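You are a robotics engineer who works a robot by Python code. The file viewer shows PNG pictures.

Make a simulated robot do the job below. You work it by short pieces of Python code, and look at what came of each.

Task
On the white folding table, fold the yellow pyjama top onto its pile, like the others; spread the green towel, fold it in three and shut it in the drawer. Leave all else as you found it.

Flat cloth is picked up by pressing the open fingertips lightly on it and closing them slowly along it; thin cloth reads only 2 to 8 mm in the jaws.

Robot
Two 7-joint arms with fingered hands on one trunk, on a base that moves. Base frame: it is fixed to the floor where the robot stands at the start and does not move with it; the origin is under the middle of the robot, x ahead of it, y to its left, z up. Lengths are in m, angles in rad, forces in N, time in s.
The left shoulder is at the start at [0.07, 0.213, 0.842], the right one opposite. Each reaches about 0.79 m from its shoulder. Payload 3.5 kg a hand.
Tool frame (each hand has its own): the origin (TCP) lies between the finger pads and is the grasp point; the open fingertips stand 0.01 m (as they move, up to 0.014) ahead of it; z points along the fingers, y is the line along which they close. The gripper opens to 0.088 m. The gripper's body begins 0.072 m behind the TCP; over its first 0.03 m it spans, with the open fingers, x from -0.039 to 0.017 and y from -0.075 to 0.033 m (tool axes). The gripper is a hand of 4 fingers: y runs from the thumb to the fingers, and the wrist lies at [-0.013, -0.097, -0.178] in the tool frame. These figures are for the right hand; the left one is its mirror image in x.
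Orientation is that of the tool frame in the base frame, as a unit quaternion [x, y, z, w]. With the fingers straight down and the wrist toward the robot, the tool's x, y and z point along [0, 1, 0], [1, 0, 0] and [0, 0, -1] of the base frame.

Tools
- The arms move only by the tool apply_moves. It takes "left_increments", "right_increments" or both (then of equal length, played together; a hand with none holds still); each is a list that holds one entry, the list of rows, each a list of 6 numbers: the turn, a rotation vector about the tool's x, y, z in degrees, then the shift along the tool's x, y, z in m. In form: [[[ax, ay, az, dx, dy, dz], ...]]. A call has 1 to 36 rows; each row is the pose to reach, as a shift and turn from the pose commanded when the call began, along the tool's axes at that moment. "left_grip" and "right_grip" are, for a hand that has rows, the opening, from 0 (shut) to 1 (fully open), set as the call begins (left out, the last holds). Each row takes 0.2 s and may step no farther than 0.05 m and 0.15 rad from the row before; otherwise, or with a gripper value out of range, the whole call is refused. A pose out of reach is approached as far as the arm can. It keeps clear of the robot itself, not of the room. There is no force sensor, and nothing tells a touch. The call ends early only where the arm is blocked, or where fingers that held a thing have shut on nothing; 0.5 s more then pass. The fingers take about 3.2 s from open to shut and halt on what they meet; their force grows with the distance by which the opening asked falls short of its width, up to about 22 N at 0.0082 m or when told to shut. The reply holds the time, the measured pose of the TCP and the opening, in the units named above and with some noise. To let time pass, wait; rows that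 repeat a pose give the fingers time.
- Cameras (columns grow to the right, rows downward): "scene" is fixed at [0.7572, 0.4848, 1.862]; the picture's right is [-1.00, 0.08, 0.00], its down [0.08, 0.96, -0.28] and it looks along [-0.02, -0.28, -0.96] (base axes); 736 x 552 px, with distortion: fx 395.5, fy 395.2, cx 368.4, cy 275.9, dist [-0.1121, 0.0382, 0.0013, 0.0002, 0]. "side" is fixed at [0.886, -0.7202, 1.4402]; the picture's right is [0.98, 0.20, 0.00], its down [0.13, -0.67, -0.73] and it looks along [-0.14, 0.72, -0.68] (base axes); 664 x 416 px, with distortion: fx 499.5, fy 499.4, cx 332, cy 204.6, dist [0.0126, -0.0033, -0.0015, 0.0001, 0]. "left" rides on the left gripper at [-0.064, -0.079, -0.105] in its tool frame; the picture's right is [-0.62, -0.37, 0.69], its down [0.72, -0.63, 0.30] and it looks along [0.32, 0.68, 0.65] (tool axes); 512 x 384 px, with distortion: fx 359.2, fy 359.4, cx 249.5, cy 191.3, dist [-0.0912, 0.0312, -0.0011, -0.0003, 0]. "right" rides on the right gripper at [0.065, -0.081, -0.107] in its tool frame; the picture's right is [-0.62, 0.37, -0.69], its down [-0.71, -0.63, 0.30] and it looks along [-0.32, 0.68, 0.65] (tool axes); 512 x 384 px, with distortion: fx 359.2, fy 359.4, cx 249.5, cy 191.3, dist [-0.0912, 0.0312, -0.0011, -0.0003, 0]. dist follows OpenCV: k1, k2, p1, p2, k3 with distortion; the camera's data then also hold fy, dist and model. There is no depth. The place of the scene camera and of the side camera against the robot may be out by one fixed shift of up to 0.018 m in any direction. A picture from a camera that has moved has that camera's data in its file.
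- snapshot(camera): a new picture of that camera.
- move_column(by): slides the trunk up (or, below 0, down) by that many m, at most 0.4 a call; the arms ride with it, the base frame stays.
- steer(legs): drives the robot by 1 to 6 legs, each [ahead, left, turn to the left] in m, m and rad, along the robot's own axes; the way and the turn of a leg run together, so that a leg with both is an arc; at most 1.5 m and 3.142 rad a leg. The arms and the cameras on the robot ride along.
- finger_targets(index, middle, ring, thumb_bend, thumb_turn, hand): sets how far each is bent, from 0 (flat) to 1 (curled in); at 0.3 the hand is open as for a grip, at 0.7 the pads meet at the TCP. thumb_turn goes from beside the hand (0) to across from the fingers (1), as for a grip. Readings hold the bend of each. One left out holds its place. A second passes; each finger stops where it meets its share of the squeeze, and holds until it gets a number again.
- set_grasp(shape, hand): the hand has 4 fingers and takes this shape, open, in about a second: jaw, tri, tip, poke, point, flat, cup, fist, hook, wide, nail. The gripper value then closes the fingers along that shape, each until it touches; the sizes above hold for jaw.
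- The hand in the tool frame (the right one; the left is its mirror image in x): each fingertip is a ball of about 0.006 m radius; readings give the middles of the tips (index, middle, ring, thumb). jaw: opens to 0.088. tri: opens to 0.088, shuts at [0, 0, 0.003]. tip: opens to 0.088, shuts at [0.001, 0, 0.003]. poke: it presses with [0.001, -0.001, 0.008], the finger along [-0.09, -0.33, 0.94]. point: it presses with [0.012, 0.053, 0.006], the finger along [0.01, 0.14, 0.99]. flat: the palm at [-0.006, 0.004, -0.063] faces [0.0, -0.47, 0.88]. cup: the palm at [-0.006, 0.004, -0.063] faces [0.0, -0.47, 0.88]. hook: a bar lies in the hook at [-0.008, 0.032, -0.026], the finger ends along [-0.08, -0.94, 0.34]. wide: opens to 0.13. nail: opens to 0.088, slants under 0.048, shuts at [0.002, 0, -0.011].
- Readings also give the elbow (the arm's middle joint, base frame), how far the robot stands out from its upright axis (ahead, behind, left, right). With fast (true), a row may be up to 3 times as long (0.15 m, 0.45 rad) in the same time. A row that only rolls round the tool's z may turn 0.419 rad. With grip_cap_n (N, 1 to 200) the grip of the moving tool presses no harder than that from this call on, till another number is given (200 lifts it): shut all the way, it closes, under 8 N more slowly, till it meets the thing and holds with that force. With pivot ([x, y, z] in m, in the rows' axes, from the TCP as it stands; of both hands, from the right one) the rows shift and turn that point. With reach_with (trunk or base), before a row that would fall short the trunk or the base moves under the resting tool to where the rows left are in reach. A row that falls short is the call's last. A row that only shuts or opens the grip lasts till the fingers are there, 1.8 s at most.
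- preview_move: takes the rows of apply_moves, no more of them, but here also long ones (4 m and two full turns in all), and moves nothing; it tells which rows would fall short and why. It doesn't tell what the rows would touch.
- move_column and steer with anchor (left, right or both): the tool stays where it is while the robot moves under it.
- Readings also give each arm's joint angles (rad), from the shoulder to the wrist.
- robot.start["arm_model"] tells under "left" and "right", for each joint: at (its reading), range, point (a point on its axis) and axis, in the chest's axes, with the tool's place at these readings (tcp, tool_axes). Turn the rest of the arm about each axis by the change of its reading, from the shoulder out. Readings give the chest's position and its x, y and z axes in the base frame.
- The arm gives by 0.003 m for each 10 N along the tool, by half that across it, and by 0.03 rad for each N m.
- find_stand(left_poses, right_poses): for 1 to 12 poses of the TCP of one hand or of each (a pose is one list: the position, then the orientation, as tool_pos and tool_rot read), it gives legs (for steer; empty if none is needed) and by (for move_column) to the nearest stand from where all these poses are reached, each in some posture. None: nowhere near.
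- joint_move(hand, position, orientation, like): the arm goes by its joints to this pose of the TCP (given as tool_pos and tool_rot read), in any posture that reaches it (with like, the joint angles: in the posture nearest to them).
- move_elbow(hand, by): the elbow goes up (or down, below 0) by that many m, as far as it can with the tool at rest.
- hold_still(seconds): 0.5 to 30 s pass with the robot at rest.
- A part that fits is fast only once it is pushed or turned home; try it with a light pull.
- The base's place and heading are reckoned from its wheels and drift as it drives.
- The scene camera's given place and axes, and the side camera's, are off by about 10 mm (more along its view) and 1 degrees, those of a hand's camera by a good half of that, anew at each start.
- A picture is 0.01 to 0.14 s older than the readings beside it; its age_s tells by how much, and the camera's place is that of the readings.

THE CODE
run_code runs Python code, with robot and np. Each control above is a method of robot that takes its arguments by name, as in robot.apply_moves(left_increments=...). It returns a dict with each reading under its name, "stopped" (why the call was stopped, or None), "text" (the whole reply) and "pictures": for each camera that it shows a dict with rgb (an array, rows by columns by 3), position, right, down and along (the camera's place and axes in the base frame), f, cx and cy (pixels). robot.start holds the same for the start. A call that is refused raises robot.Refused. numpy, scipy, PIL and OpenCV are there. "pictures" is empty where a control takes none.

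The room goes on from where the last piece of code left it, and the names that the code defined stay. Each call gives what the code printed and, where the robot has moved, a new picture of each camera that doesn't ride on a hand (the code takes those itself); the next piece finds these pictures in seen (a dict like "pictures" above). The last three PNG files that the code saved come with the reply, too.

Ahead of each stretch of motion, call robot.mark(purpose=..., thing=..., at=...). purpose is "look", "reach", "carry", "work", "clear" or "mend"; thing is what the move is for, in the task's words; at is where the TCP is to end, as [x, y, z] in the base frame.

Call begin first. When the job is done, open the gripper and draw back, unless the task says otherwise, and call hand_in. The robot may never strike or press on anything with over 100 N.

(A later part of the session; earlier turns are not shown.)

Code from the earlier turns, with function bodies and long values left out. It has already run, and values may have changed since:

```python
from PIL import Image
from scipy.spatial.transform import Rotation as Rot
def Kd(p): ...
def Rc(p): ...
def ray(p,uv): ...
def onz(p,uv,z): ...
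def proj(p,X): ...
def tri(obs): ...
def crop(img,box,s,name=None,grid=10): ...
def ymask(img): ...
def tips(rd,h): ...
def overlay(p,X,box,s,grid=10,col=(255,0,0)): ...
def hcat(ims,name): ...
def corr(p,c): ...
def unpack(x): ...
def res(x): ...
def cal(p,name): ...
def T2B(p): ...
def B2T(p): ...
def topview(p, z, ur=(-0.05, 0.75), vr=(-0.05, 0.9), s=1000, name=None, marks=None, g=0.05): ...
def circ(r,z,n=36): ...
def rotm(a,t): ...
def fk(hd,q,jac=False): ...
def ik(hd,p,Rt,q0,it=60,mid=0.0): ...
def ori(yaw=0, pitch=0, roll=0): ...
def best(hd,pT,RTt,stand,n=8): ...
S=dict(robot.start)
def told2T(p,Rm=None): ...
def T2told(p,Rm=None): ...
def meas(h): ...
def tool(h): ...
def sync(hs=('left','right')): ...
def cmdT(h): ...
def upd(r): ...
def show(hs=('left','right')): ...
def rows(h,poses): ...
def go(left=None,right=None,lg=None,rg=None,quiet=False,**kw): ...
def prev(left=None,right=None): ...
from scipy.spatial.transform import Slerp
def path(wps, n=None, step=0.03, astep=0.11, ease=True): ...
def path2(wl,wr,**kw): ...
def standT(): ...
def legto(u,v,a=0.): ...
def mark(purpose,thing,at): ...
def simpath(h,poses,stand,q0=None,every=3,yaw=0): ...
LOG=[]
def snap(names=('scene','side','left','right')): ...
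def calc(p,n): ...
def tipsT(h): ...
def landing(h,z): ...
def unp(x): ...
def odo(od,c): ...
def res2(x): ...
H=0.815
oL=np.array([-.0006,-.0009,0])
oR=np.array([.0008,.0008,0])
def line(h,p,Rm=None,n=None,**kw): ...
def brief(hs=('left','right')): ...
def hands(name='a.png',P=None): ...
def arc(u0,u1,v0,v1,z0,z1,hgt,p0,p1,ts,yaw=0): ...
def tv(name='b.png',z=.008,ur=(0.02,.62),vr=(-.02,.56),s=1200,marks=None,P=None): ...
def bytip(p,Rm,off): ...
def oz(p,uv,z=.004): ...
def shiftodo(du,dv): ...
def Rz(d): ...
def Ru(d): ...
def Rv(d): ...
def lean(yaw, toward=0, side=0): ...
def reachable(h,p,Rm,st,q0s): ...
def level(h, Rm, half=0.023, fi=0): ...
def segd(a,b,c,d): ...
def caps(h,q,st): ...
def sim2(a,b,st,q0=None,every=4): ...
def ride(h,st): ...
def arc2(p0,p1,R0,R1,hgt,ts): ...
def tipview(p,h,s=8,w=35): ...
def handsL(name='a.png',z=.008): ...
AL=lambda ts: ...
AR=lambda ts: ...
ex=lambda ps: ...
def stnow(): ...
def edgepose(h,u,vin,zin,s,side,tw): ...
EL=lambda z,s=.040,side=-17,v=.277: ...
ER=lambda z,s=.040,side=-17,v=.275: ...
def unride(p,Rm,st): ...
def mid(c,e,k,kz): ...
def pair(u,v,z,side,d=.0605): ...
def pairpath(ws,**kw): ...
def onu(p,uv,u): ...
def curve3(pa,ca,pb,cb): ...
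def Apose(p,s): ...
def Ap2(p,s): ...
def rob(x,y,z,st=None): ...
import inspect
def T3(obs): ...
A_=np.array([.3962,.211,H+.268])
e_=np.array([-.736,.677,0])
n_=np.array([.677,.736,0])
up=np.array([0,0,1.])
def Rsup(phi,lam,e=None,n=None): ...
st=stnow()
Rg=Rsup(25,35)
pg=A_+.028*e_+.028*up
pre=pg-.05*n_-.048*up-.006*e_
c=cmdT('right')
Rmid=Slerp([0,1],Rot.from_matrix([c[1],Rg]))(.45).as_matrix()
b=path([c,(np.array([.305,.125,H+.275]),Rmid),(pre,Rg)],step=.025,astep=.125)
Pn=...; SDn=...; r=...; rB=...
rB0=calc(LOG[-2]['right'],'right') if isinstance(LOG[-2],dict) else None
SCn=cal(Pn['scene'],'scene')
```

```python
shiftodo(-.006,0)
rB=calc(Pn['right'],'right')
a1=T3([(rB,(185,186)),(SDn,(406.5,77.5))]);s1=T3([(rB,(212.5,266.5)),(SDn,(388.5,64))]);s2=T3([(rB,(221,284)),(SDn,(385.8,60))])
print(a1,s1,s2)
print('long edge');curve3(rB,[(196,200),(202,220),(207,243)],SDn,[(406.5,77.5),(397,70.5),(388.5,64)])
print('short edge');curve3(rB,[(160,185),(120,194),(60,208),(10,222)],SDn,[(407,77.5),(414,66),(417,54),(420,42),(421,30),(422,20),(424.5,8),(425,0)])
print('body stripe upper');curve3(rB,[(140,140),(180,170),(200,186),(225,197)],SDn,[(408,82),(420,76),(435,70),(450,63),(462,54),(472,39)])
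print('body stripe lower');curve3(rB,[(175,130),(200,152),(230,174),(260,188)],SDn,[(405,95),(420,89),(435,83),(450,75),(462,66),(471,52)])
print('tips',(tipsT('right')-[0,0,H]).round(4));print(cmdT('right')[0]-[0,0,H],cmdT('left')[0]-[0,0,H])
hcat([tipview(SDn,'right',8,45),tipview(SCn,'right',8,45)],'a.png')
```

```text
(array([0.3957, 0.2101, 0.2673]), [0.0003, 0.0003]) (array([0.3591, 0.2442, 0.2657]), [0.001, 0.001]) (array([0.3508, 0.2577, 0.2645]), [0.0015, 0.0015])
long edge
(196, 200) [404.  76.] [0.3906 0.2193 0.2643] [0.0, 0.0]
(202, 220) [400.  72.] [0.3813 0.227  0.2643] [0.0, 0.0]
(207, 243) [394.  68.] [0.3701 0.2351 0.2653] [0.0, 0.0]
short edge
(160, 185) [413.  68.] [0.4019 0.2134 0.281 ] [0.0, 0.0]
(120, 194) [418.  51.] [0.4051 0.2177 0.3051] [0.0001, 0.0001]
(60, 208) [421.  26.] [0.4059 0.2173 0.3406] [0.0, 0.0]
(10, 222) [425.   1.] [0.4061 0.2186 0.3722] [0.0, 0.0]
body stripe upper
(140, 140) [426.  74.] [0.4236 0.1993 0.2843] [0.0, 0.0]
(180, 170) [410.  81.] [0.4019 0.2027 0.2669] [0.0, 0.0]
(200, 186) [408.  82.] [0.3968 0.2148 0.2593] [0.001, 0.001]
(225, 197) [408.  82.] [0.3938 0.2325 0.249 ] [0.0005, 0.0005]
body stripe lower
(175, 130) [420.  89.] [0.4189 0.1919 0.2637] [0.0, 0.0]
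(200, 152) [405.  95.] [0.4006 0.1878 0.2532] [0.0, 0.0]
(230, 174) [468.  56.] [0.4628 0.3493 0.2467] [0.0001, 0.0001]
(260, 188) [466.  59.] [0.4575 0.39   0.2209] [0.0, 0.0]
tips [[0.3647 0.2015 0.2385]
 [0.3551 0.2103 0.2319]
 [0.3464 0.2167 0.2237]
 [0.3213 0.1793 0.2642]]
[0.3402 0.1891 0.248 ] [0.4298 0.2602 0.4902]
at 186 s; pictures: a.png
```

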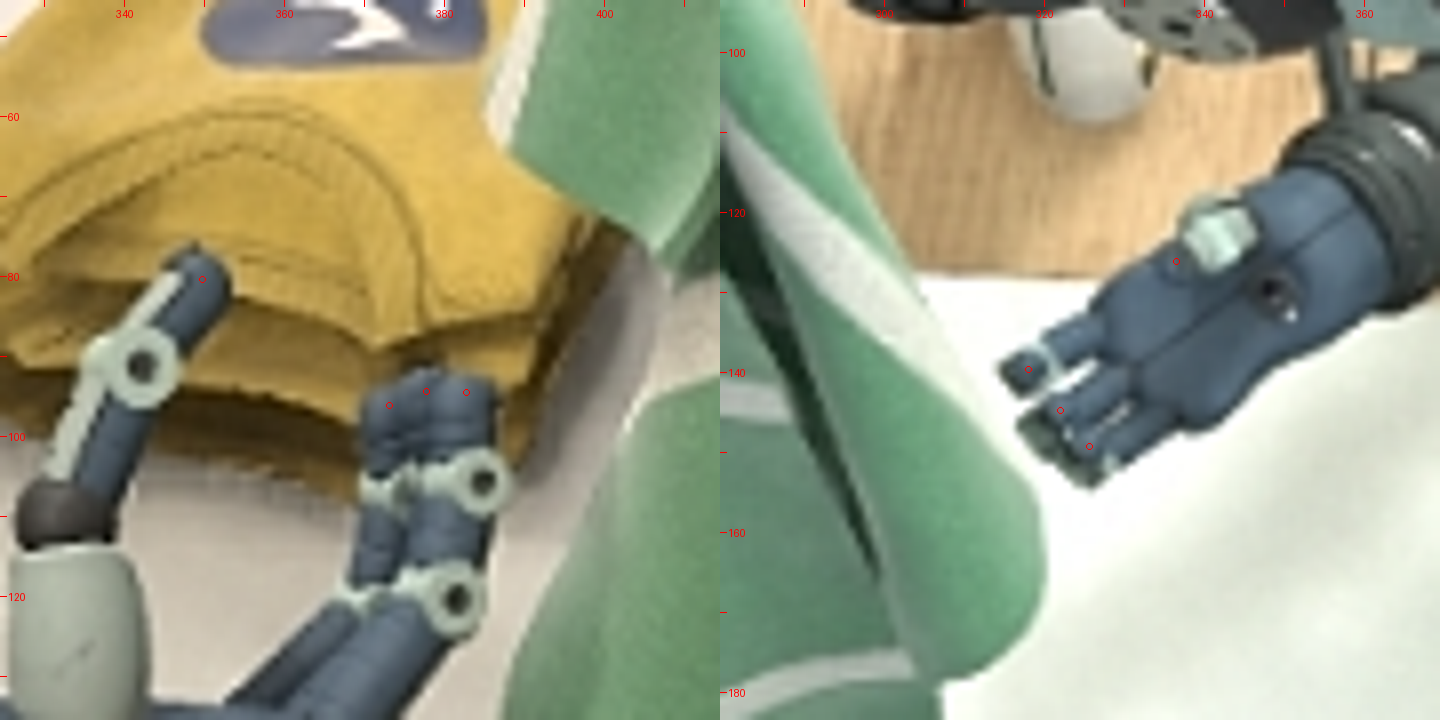

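```python
c=cmdT('right');idx=tipsT('right')[0];off=idx-c[0]
E0=np.array([.375,.2315,H+.2647])
i1=E0+.012*n_-.017*up
i2=E0+.014*n_+.0*up-.002*e_
i3=E0+.018*n_+.020*up-.008*e_
b=path([c,(i1-off-.012*n_-.003*up,c[1]),(i1-off,c[1]),(i2-off,c[1]),(i3-off,c[1])],step=.011)
print(len(b),(i3-off-[0,0,H]).round(3))
mark('reach','green towel, free corner',i3-off)
r=go(None,b,quiet=True);brief(['right'])
Pn=snap();rB=calc(Pn['right'],'right');SDn=cal(Pn['side'],'side')
hcat([Image.fromarray(Pn['right']['rgb']).resize((1024,768),Image.BICUBIC),crop(Pn['side']['rgb'],(340,0,450,128),6)],'a.png')
```

```text
10 [0.368 0.227 0.294]
right cmd z-H 0.2942 dev [ 1.   1.8 -0.7] rot [-0.2 -0.2 -0.2] open 0.0428 tips z [ 3.1  2.7 -0.2  1.9] y [ 26.9  27.1  27.9 -28. ] chest 1.18
at 190 s; pictures: scene, side, a.png
```

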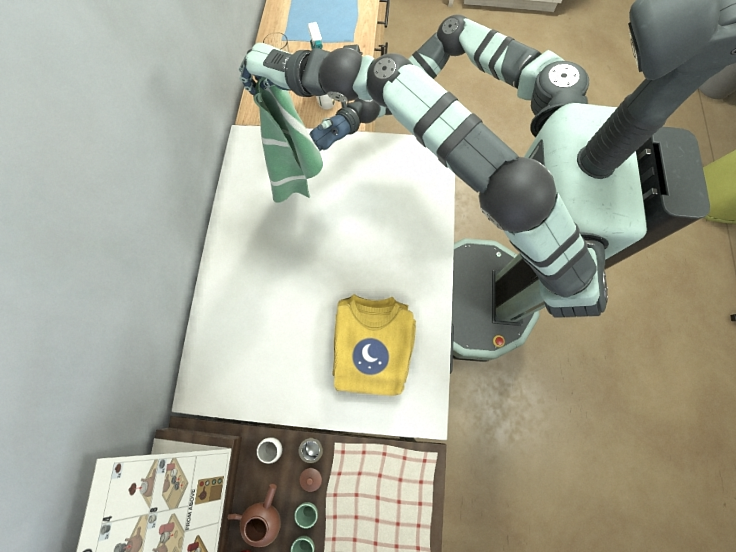

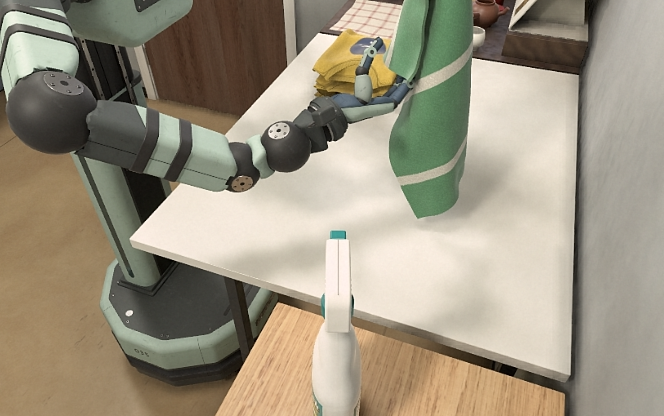

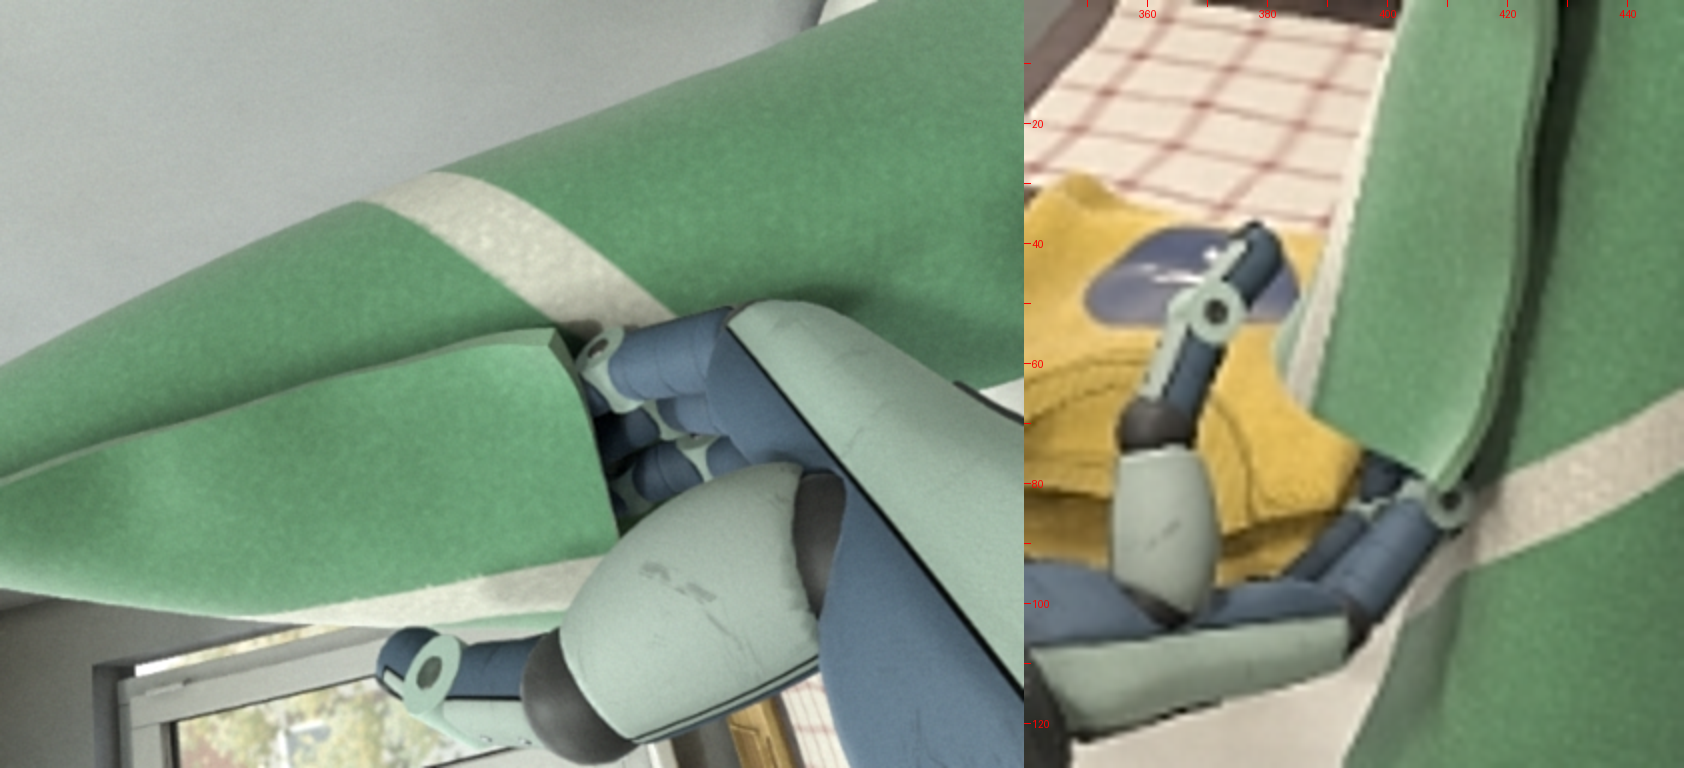

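```python
c=cmdT('right');p=c[0]+.004*n_-.006*up-.003*e_
mark('reach','green towel, free corner',p)
b=line('right',p,n=7,ease=False);b+=[b[-1]]*2
r=go(None,b,rg=0,quiet=True);brief(['left','right'])
Pn=snap();rB=calc(Pn['right'],'right');SDn=cal(Pn['side'],'side')
hcat([Image.fromarray(Pn['right']['rgb']).resize((1024,768),Image.BICUBIC),crop(Pn['side']['rgb'],(340,0,450,128),6)],'a.png')
```

```text
left cmd z-H 0.4902 dev [ 0.6  2.  -0.2] rot [-0.2  0.1  0. ] open 0.0 tips z [3.8 4.  0.1 2. ] y [ 3.8  5.2 -1.8 -9.5] chest 1.1801
right cmd z-H 0.2882 dev [ 0.6  1.5 -0.1] rot [-0.2 -0.2 -0.2] open 0.0 tips z [2.3 3.8 1.5 3.5] y [ 2.1 -0.6 -1.6 -9.7] chest 1.1801
at 193 s; pictures: scene, side, a.png
```

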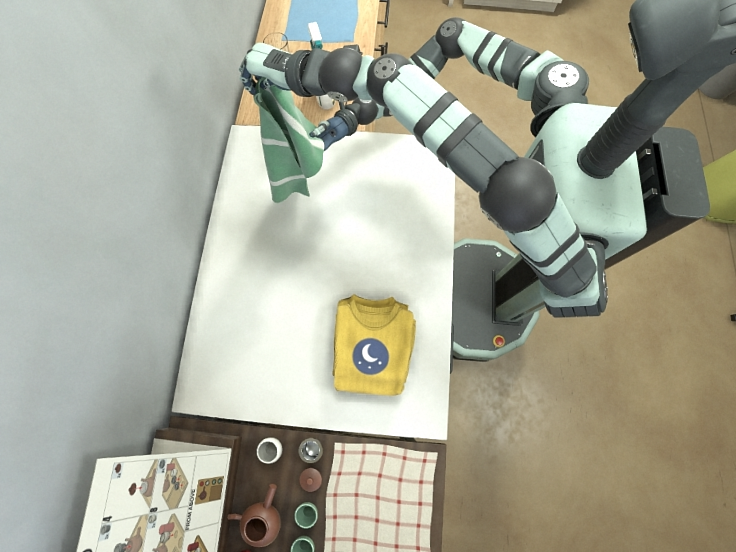

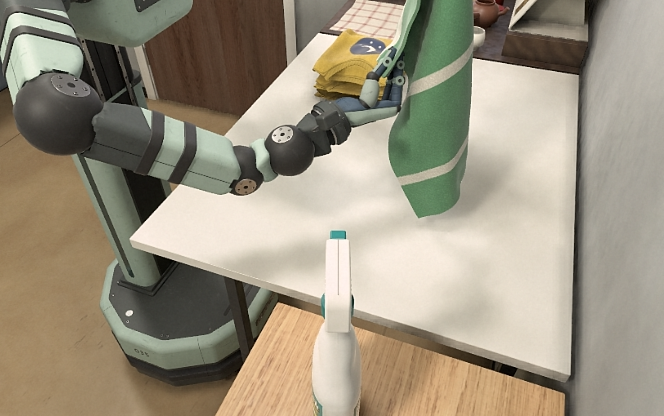

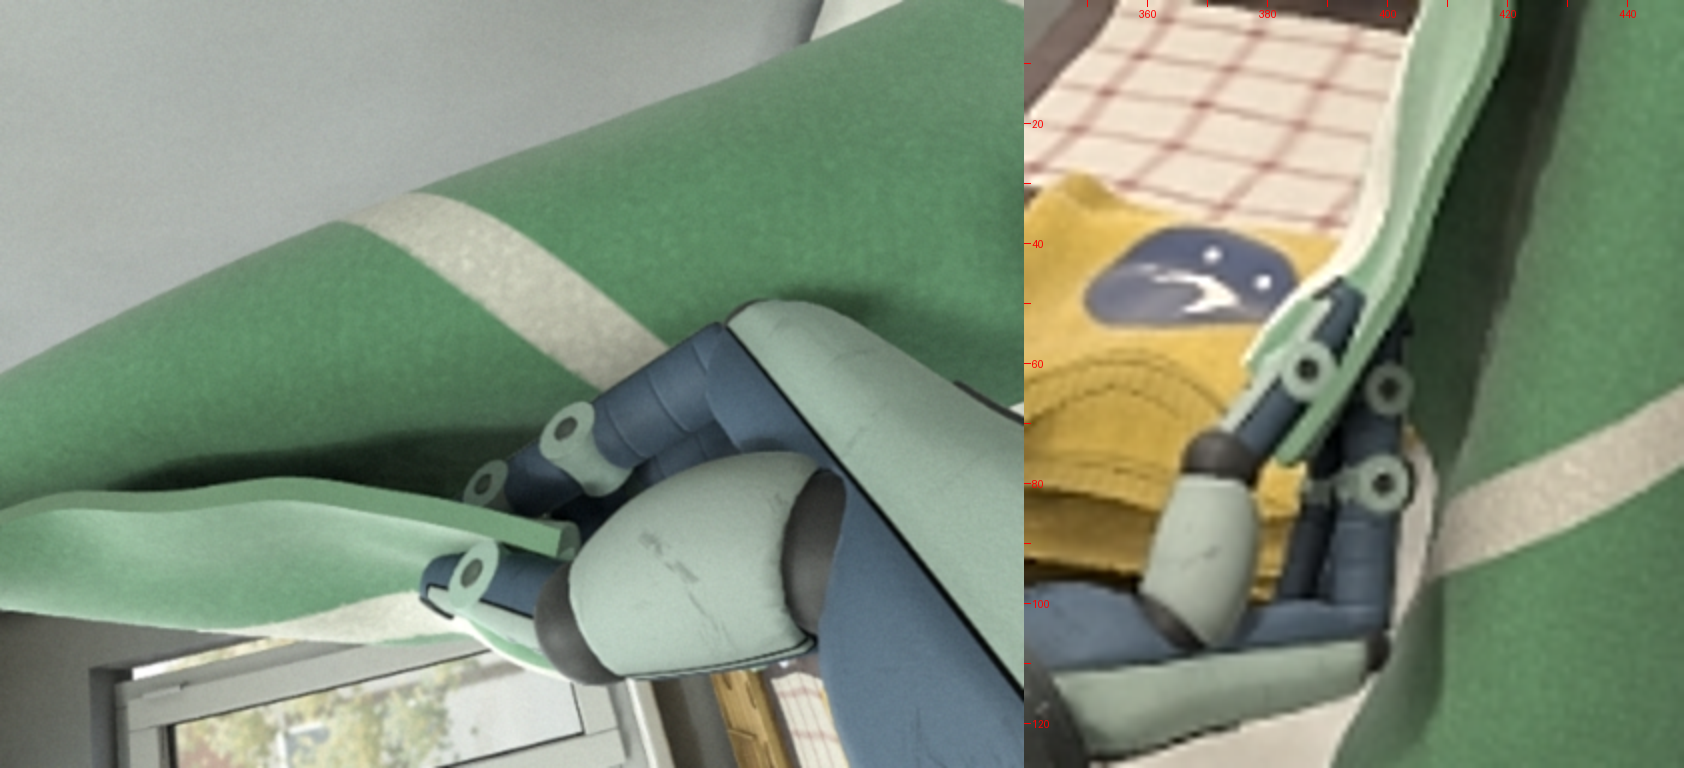

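```python
def Rlay(roll,fw,yaw=0):
    # right hand: fingers point toward +v by roll (deg from down), then forward by fw
    return Rz(yaw)@Rv(-fw)@Ru(roll)@ori(0)
print(Rlay(45,20).round(2),ori(0,-20).round(2))
st=stnow();print(st)
qR=np.array(S['right_joint angles']);qL=np.array(S['left_joint angles'])
q0R=[np.array([2.,.9,.7,2.,0,0,0.]),np.array([1.2,.9,1.,2.2,0,0,0.]),np.array([2.8,1.,.3,2.1,.4,0,-.8])]
q0L=[np.array([2.,.9,.7,2.,0,0,0.]),np.array([1.2,.9,1.,2.2,0,0,0.]),np.array([2.8,1.,.3,2.1,.4,0,-.8])]
for cz in(1.18,1.25):
    s=(st[0],st[1],cz,st[3])
    for ue in(.085,.11):
        out=[]
        for ro,fw,yw in[(45,0,0),(45,20,0),(45,20,15),(55,10,10),(35,10,20)]:
            out.append(round(reachable('right',(ue,.183,H+.035),Rlay(ro,fw,yw),s,q0R)[0],2))
        o2=[]
        for yw,pt in[(0,0),(-15,-15),(-25,-15),(-25,0),(-35,-20)]:
            o2.append(round(reachable('left',(ue,.398,H+.025),ori(yw,pt),s,q0L)[0],2))
        print(cz,ue,out,o2)
```

```text
[[-0.24  0.94  0.24]
 [ 0.71  0.    0.71]
 [ 0.66  0.34 -0.66]] [[ 0.    0.94  0.34]
 [ 1.    0.    0.  ]
 [ 0.    0.34 -0.94]]
(np.float64(-0.22737239421318525), np.float64(0.3351348667158243), 1.1801, np.float64(0.22691051790139977))
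1.18 0.085 [np.float64(0.12), np.float64(0.21), np.float64(0.31), np.float64(0.34), np.float64(0.18)] [np.float64(0.03), np.float64(0.04), np.float64(0.03), np.float64(0.05), np.float64(0.05)]
1.18 0.11 [np.float64(0.18), np.float64(0.26), np.float64(0.36), np.float64(0.4), np.float64(0.24)] [np.float64(0.12), np.float64(0.08), np.float64(0.08), np.float64(0.12), np.float64(0.1)]
1.25 0.085 [np.float64(0.37), np.float64(0.44), np.float64(0.57), np.float64(0.6), np.float64(0.41)] [np.float64(0.04), np.float64(0.26), np.float64(0.23), np.float64(0.24), np.float64(0.31)]
1.25 0.11 [np.float64(0.42), np.float64(0.49), np.float64(0.62), np.float64(0.65), np.float64(0.47)] [np.float64(0.18), np.float64(0.31), np.float64(0.31), np.float64(0.3), np.float64(0.36)]
at 193 s; pictures: none, as the robot has not moved
```

```python
def stretch(cl,cr,pL1,RL1,d1,L1,RR1,n=24):
    d0=cr[0]-cl[0];L0=np.linalg.norm(d0);d0=d0/L0;d1=np.array(d1,float)/np.linalg.norm(d1)
    ang=np.arccos(d0@d1);a=[];b=[]
    sL=Slerp([0,1],Rot.from_matrix([cl[1],RL1]));sR=Slerp([0,1],Rot.from_matrix([cr[1],RR1]))
    xx=np.linspace(0,1,201);vel=np.minimum(1,np.minimum(xx,1-xx)/.25+.15);cum=np.r_[0,np.cumsum((vel[1:]+vel[:-1])/2)]
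    for t in np.interp(np.arange(1,n+1)/n,xx,cum/cum[-1]):
        d=(np.sin((1-t)*ang)*d0+np.sin(t*ang)*d1)/np.sin(ang)
        pl=cl[0]+(np.array(pL1)-cl[0])*np.array([t**1.5,t,t])
        L=L0+(L1-L0)*t-.006*np.sin(np.pi*t)
        a.append((pl,sL(t).as_matrix()));b.append((pl+L*d,sR(t).as_matrix()))
    return a,b
dz=np.array([0,0,.07]);cl=cmdT('left');cr=cmdT('right')
VL=.398
a,b=stretch((cl[0]+dz,cl[1]),(cr[0]+dz,cr[1]),(.49,VL,H+.50),ori(-10,-35),(0,-1,0),.212,Rlay(55,25,5))
s=(st[0],st[1],1.25,st[3])
qs=sim2(a,b,s,every=4);print(qs)
wl=[a[-1],(np.array([.52,VL,H+.44]),ori(-10,-35)),(np.array([.30,VL,H+.225]),ori(-12,-28)),(np.array([.13,VL,H+.06]),ori(-15,-20)),(np.array([.09,VL,H+.025]),ori(-15,-20))]
wr=[b[-1],(np.array([.52,VL-.212,H+.44]),Rlay(55,25,5)),(np.array([.30,VL-.212,H+.225]),Rlay(52,25,8)),(np.array([.13,VL-.212,H+.065]),Rlay(48,25,10)),(np.array([.09,VL-.212,H+.035]),Rlay(48,25,10))]
a2,b2=path2(wl,wr);sim2(a2,b2,s,q0=qs,every=4)
```

```text
0  l [0.43  0.262 0.559] e0.000 mg0.32(j2) r [0.374 0.226 0.358] e0.000 mg0.66(j5) gap 0.190 fing-fing bottle 0.13
4  l [0.433 0.28  0.552] e0.000 mg0.42(j2) r [0.38  0.207 0.362] e0.000 mg0.72(j5) gap 0.187 fing-fing bottle 0.11
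8  l [0.442 0.308 0.539] e0.000 mg0.51(j2) r [0.398 0.184 0.38 ] e0.000 mg0.81(j5) gap 0.182 fing-fing bottle 0.09
12  l [0.454 0.336 0.527] e0.000 mg0.58(j2) r [0.421 0.17  0.409] e0.000 mg0.91(j5) gap 0.180 fing-fing bottle 0.12
16  l [0.469 0.364 0.515] e0.000 mg0.63(j2) r [0.45  0.169 0.446] e0.000 mg1.01(j5) gap 0.180 fing-fing bottle 0.18
20  l [0.485 0.39  0.504] e0.000 mg0.67(j2) r [0.48  0.18  0.486] e0.000 mg0.89(j4) gap 0.182 fing-fing bottle 0.24
23  l [0.49  0.398 0.5  ] e0.000 mg0.68(j2) r [0.49  0.186 0.5  ] e0.000 mg0.83(j4) gap 0.183 fing-fing bottle 0.26
{'left': array([ 2.1953,  0.2793,  1.1561,  1.188 ,  0.6692,  0.2434, -0.7677]), 'right': array([ 2.0249,  0.5437,  0.8185,  0.8682, -0.3453, -0.5761, -0.0869])}
0  l [0.495 0.398 0.493] e0.000 mg0.68(j2) r [0.495 0.186 0.493] e0.000 mg0.79(j4) gap 0.183 fing-fing bottle 0.25
4  l [0.519 0.398 0.427] e0.000 mg0.66(j2) r [0.519 0.186 0.427] e0.000 mg0.58(j4) gap 0.183 fing-fing bottle 0.19
8  l [0.46  0.398 0.346] e0.000 mg0.80(j2) r [0.462 0.186 0.348] e0.000 mg1.02(j5) gap 0.183 fing-fing bottle 0.13
12  l [0.359 0.398 0.273] e0.000 mg0.56(j4) r [0.362 0.186 0.274] e0.000 mg0.87(j4) gap 0.183 fing-fing bottle 0.13
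16  l [0.271 0.398 0.197] e0.000 mg0.31(j4) r [0.274 0.186 0.2  ] e0.000 mg0.62(j4) gap 0.182 fing-fing bottle 0.17
20  l [0.192 0.398 0.119] e0.000 mg0.22(j4) r [0.195 0.186 0.123] e0.000 mg0.56(j4) gap 0.182 fing-fing bottle 0.24
24  l [0.118 0.398 0.049] e0.000 mg0.26(j4) r [0.119 0.186 0.057] e0.000 mg0.53(j5) gap 0.181 fing-fing bottle 0.31
27  l [0.09  0.398 0.025] e0.000 mg0.28(j6) r [0.09  0.186 0.035] e0.000 mg0.51(j5) gap 0.181 fing-fing bottle 0.34
at 193 s; pictures: none, as the robot has not moved
```

```python
mark('work','green towel',(.49,VL,H+.50))
upd(robot.move_column(by=.07));sync()
cl=cmdT('left');cr=cmdT('right');print(cl[0]-[0,0,H],cr[0]-[0,0,H],S['chest position'])
a,b=stretch(cl,cr,(.49,VL,H+.50),ori(-10,-35),(0,-1,0),.212,Rlay(55,25,5),n=22)
r=prev(a,b)
if 'fall short' not in r['text']:
    r=go(a,b,quiet=True);brief(['left','right'])
    Pn=snap();hands('a.png')
```

```text
[0.4306 0.2625 0.5591] [0.3745 0.2295 0.3568] [0.2772, 0.1506, 1.2499]
every row is in reach
left fingertips at the last pose, as now bent (base frame): [[0.991, 0.09, 1.315], [0.997, 0.104, 1.316], [0.994, 0.118, 1.316], [0.982, 0.098, 1.309]]
right fingertips at the last pose, as now bent (base frame): [[0.951, -0.107, 1.318], [0.955, -0.115, 1.306], [0.957, -0.126, 1.298], [0.944, -0.11, 1.311]]
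left cmd z-H 0.5000 dev [-0.7  0.3  1.1] rot [ 0.2 -0.  -0.2] open 0.0 tips z [3.5 4.  0.1 3.3] y [ 4.3  5.2 -1.8 -8.7] chest 1.25
right cmd z-H 0.5000 dev [-0.5  1.   1.3] rot [0.2 0.4 0.3] open 0.0 tips z [ 3.3  4.1 -0.2  2.2] y [ 1.5 -1.1 -1.1 -6.8] chest 1.25
at 202 s; pictures: scene, side, a.png
```

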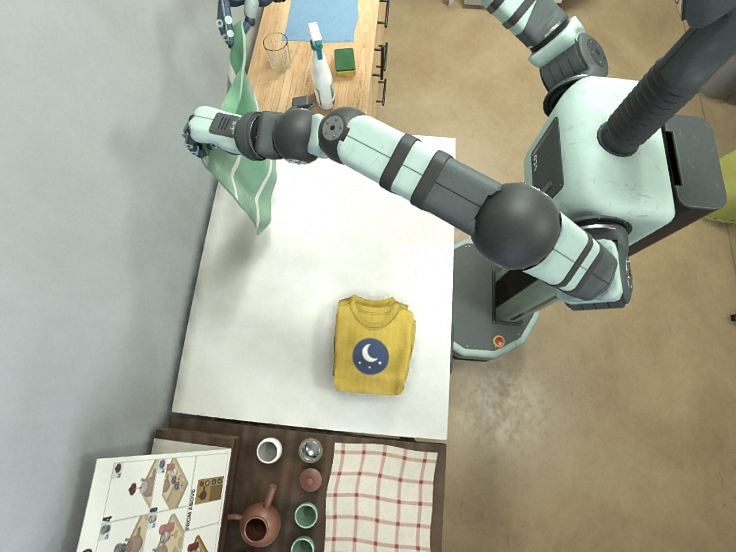

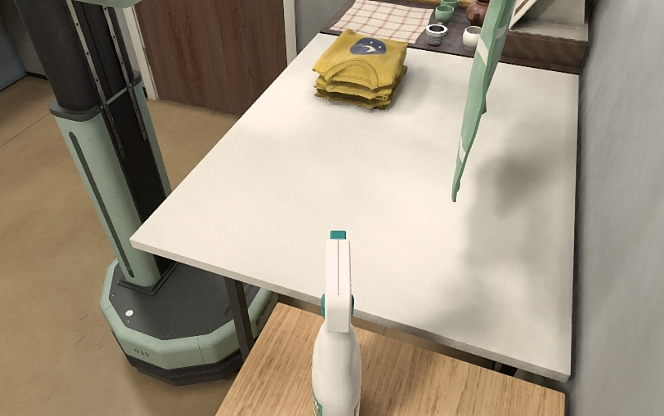

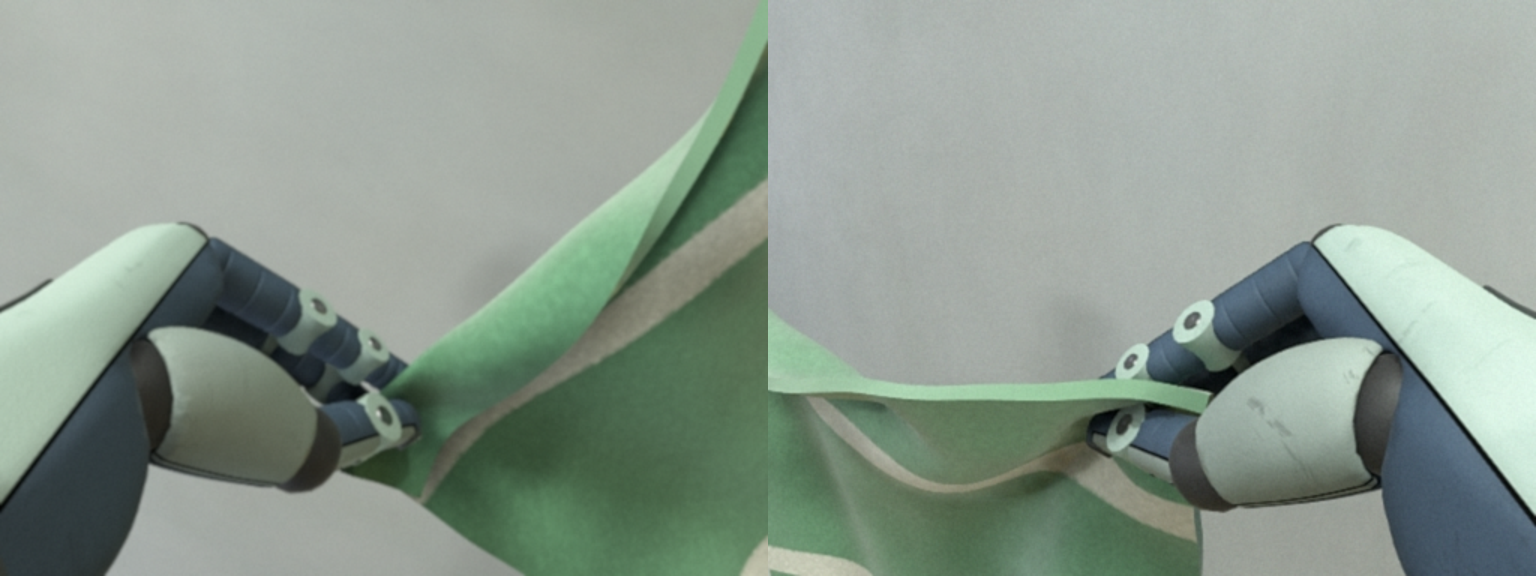

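```python
Pn=snap();SDn=cal(Pn['side'],'side');SCn=cal(Pn['scene'],'scene');rB=calc(Pn['right'],'right');lB=calc(Pn['left'],'left')
hcat([crop(Pn['scene']['rgb'],(170,0,310,250),4),crop(Pn['side']['rgb'],(420,0,560,220),4)],'a.png')
print('left bottom',T3([(SCn,(258,233)),(SDn,(484,113))]))
for u in(.48,.49,.5):print('right bottom',onu(SDn,(454,201),u)-[0,0,H])
```

```text
left bottom (array([0.5067, 0.4023, 0.1197]), [0.0008, 0.0008])
right bottom [ 0.48    0.6473 -0.3152]
right bottom [ 0.49    0.3786 -0.0814]
right bottom [0.5    0.1099 0.1524]
at 202 s; pictures: a.png
```

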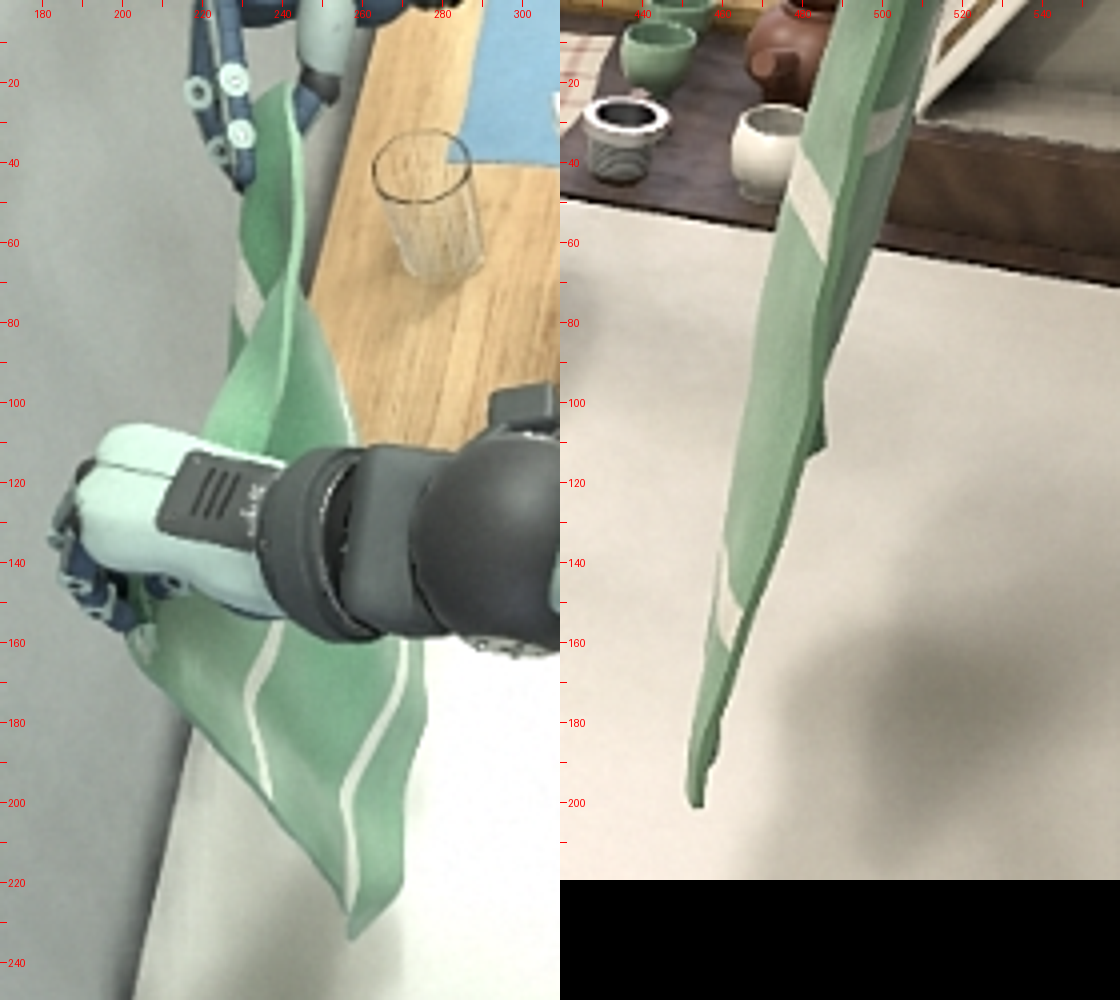

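```python
cl=cmdT('left');cr=cmdT('right');W=.217
wl=[cl,(np.array([.52,VL,H+.42]),ori(-10,-35)),(np.array([.425,VL,H+.325]),ori(-10,-33)),(np.array([.265,VL,H+.175]),ori(-10,-28)),(np.array([.14,VL,H+.05]),ori(-10,-22)),(np.array([.105,VL,H+.024]),ori(-10,-20))]
wr=[cr,(np.array([.52,VL-W,H+.42]),Rlay(55,25,5)),(np.array([.425,VL-W,H+.325]),Rlay(54,25,5)),(np.array([.265,VL-W,H+.177]),Rlay(52,24,5)),(np.array([.14,VL-W,H+.058]),Rlay(48,22,5)),(np.array([.105,VL-W,H+.034]),Rlay(46,20,5))]
a2,b2=path2(wl,wr,step=.026);print(len(a2))
r=prev(a2,b2)
if 'fall short' not in r['text']:
    mark('work','green towel',wl[-1][0])
    r=go(a2,b2,quiet=True);brief(['left','right'])
    Pn=snap();hands('a.png');tv('b.png',.004,(-.02,.62),(0,.56),1400)
```

```text
32
every row is in reach
left fingertips at the last pose, as now bent (base frame): [[0.613, 0.155, 0.836], [0.619, 0.17, 0.837], [0.617, 0.184, 0.839], [0.604, 0.165, 0.833]]
right fingertips at the last pose, as now bent (base frame): [[0.571, -0.046, 0.853], [0.573, -0.057, 0.84], [0.574, -0.068, 0.835], [0.564, -0.05, 0.847]]
left cmd z-H 0.0240 dev [1.8 1.5 0.2] rot [ 0.1 -0.  -0.3] open 0.0 tips z [3.5 4.  0.1 2.6] y [ 4.3  5.2 -1.8 -9.4] chest 1.2505
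right cmd z-H 0.0340 dev [-0.6  0.6  1.8] rot [ 0.5 -0.   0.3] open 0.0 tips z [ 3.3  4.1 -0.2  2.2] y [ 1.5 -1.1 -1.1 -6.8] chest 1.2505
at 209 s; pictures: scene, side, a.png, b.png
```

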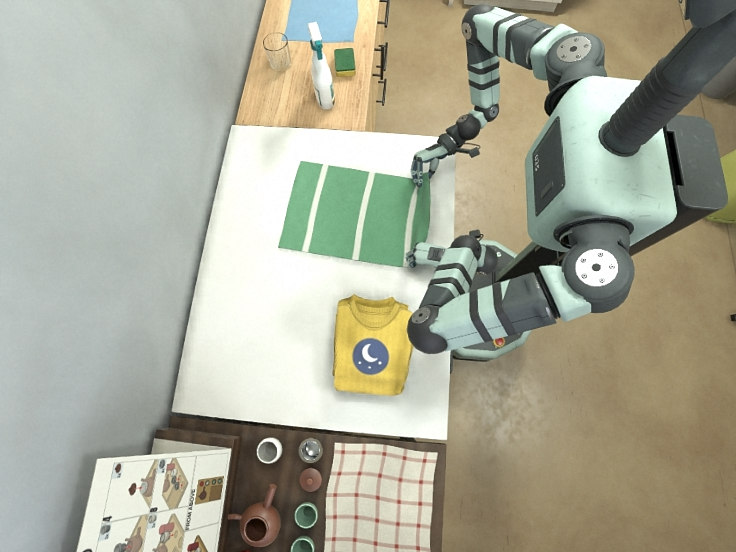

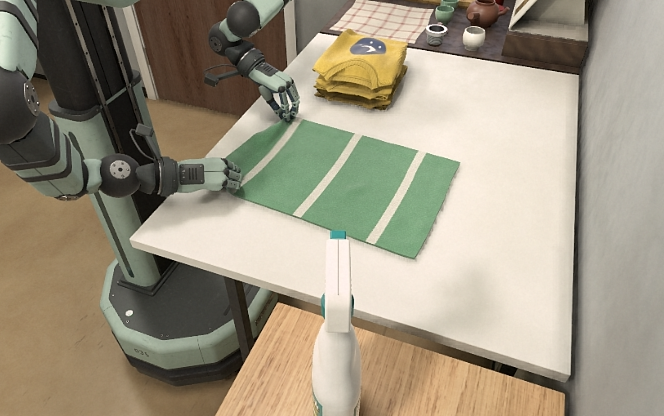

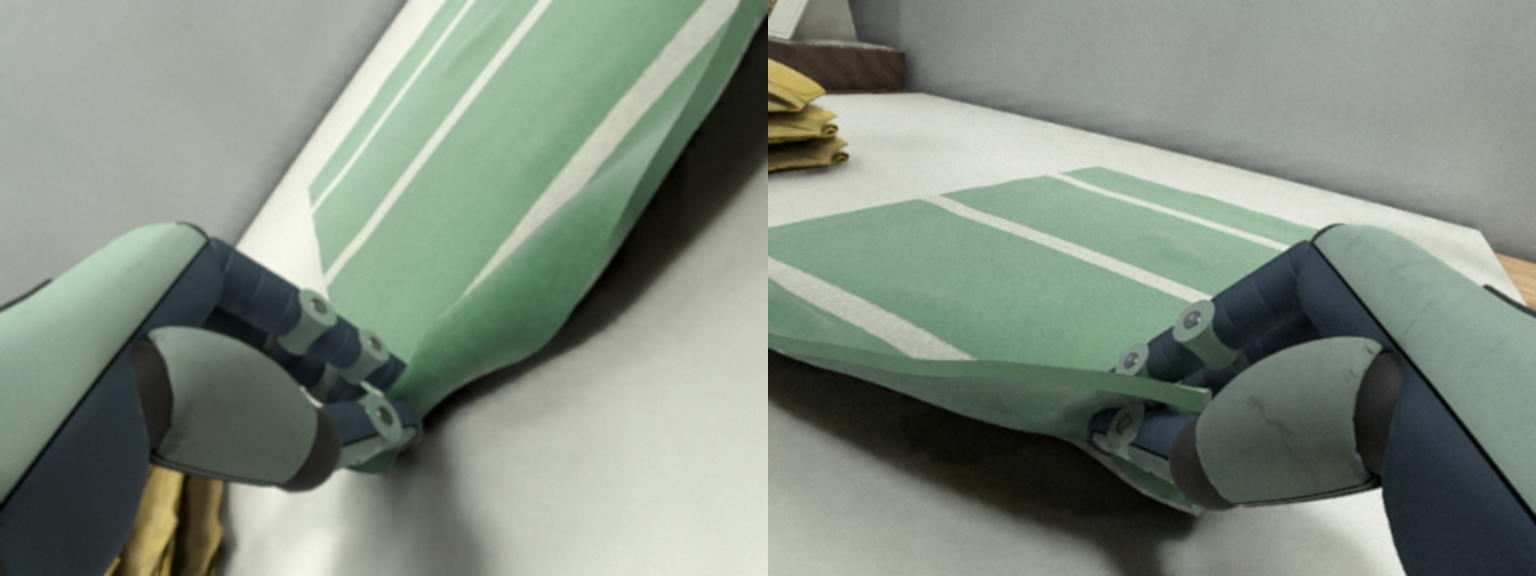

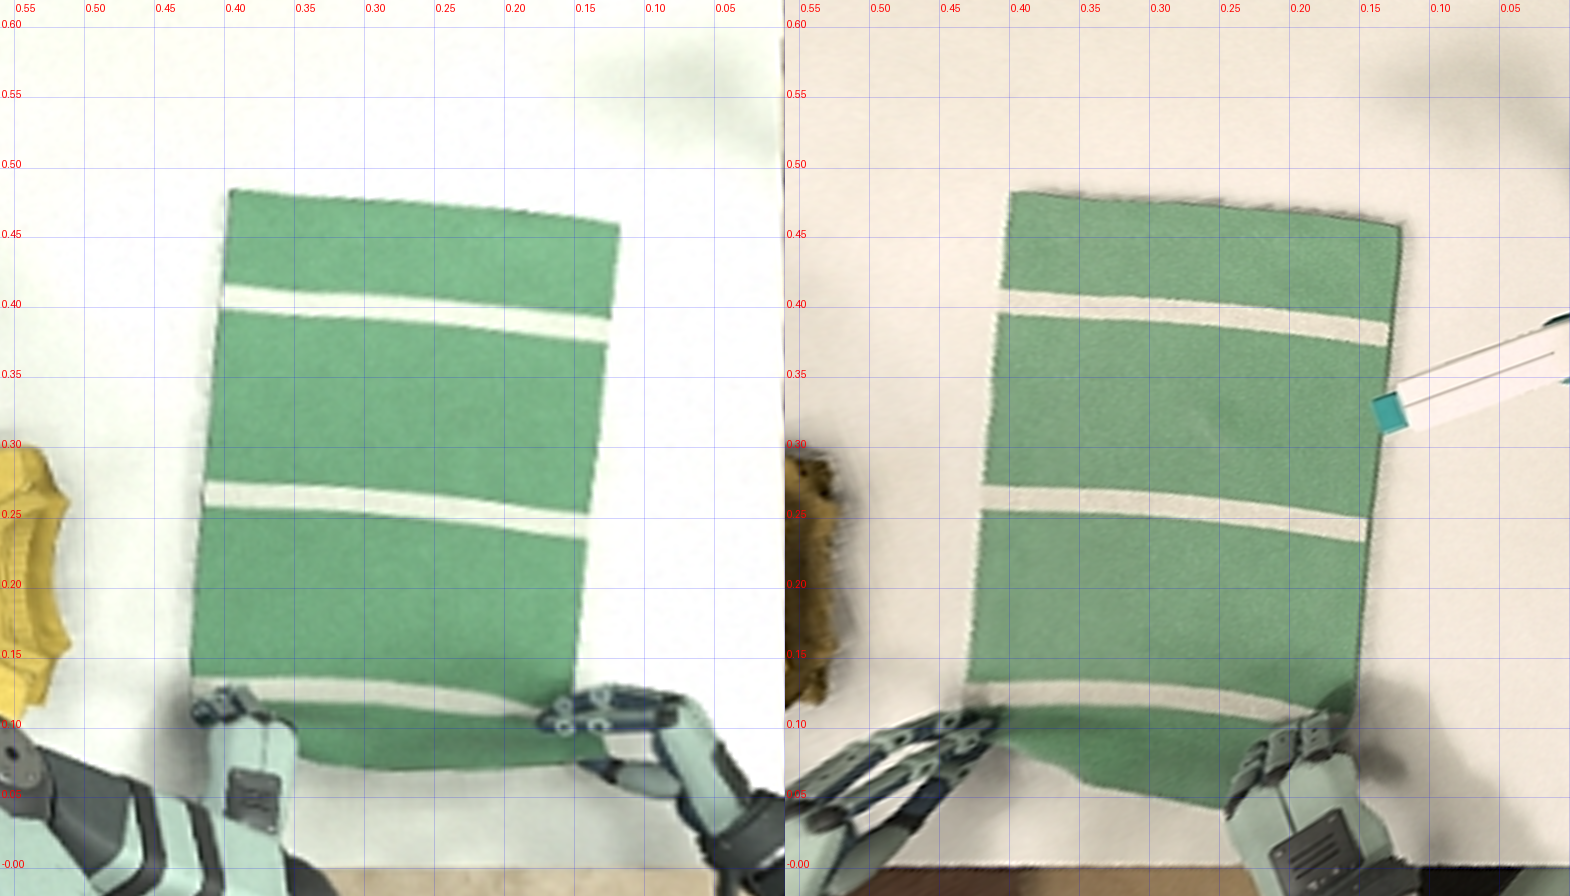

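```python
cl=cmdT('left');cr=cmdT('right')
mark('clear','green towel',(.2,.39,H+.13))
a=[cl]*6;b=line('right',cr[0]+[0,-.004,-.002],n=6,ease=False)
go(a,b,lg=.5,rg=.5,quiet=True)
cl=cmdT('left');cr=cmdT('right')
wl=[cl,(cl[0]+[0,.002,.035],cl[1]),(cl[0]+[.02,.0,.08],ori(-10,-18)),(np.array([.22,.39,H+.13]),ori(-8,-12))]
wr=[cr,(cr[0]+[-.003,-.04,.022],cr[1]),(cr[0]+[.015,-.06,.07],Rlay(35,18,5)),(np.array([.22,.14,H+.13]),Rlay(10,12,0))]
a,b=path2(wl,wr,step=.022);print(len(a))
r=prev(a,b)
if 'fall short' not in r['text']:
    r=go(a,b,quiet=True);brief(['left','right'])
    Pn=snap();tv('b.png',.004,(-.02,.62),(0,.56),1400)
```

```text
12
every row is in reach
left fingertips at the last pose, as now bent (base frame): [[0.746, 0.121, 0.948], [0.751, 0.134, 0.948], [0.754, 0.148, 0.951], [0.695, 0.143, 0.937]]
right fingertips at the last pose, as now bent (base frame): [[0.705, -0.111, 0.95], [0.704, -0.125, 0.948], [0.701, -0.139, 0.948], [0.65, -0.107, 0.938]]
left cmd z-H 0.1300 dev [1.3 1.  0.3] rot [-0.1 -0.3 -0.2] open 0.0447 tips z [3.  2.8 0.4 1.5] y [ 27.8  28.2  27.5 -28.4] chest 1.2504
right cmd z-H 0.1300 dev [-0.5  1.   1.6] rot [0.2 0.2 0.2] open 0.0442 tips z [ 2.8  3.1 -0.6  1.3] y [ 27.9  27.9  28.4 -28.9] chest 1.2504
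at 215 s; pictures: scene, side, b.png
```

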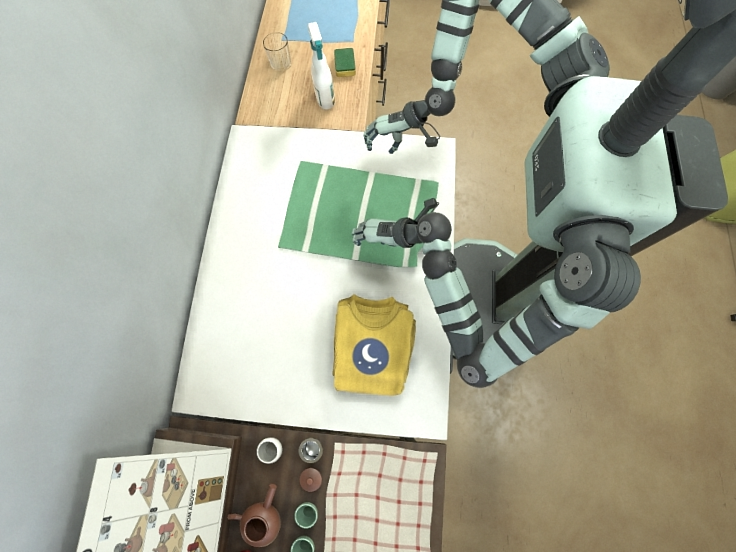

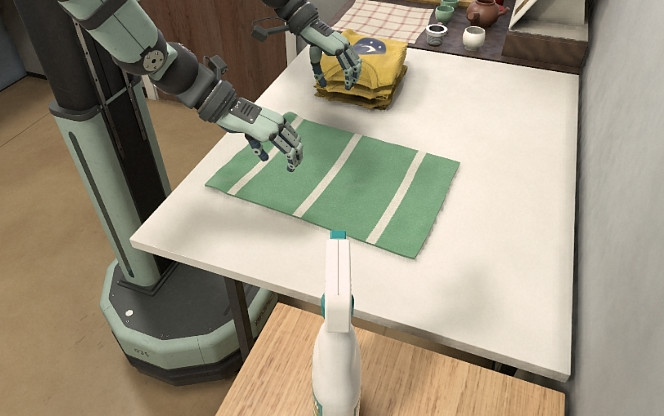

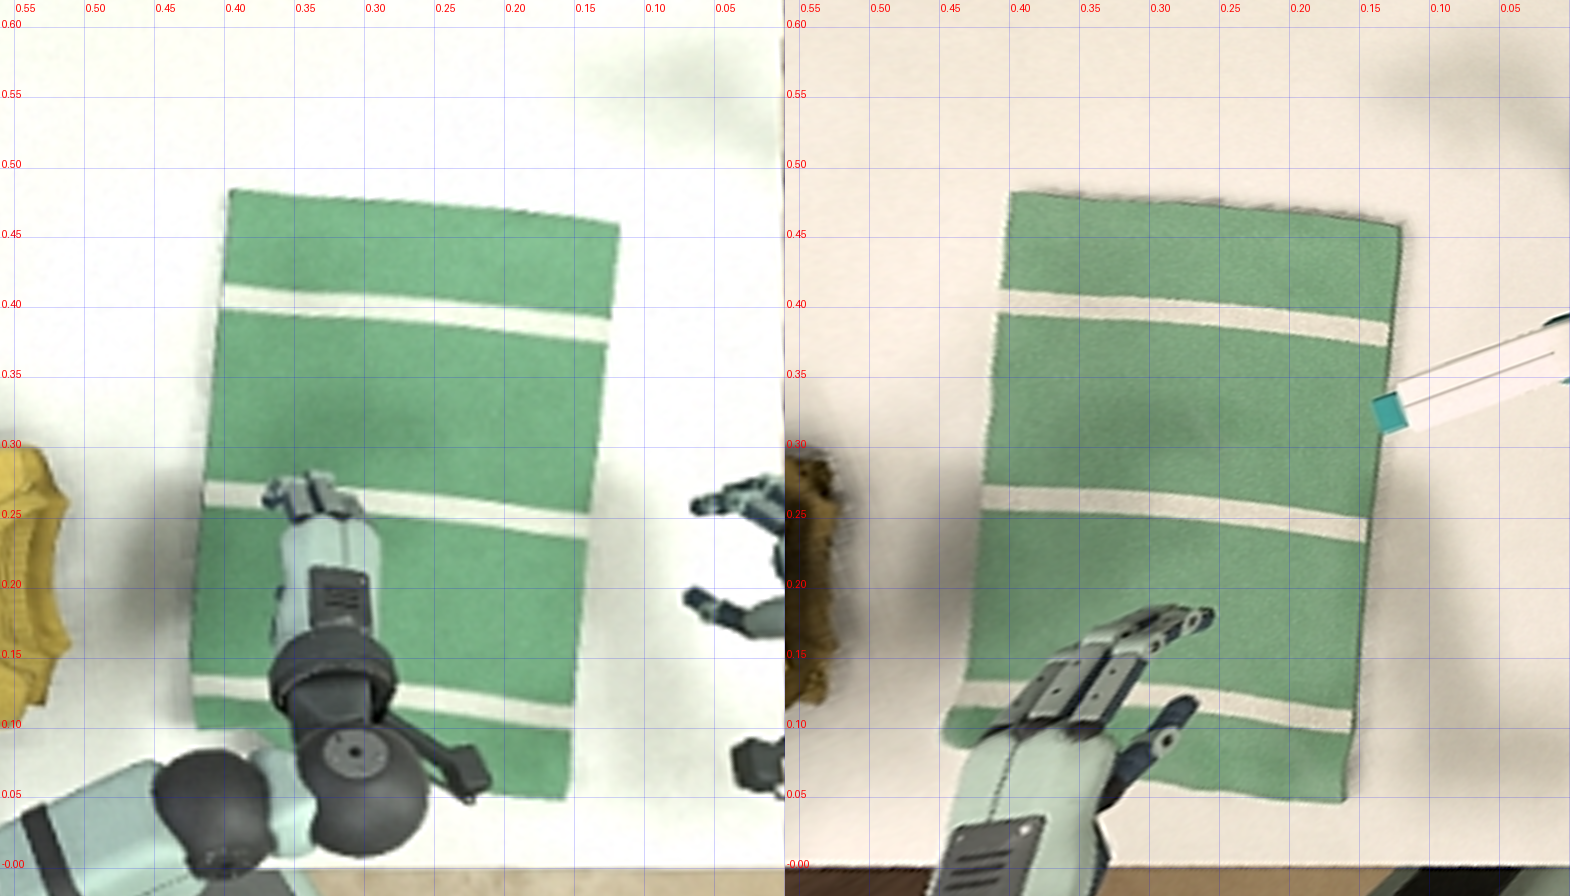

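```python
hcat([crop(Pn['scene']['rgb'],(385,225,445,285),12),crop(Pn['side']['rgb'],(250,95,330,155),12)],'a.png');hands('b.png')
```

```text
at 215 s; pictures: a.png, b.png
```

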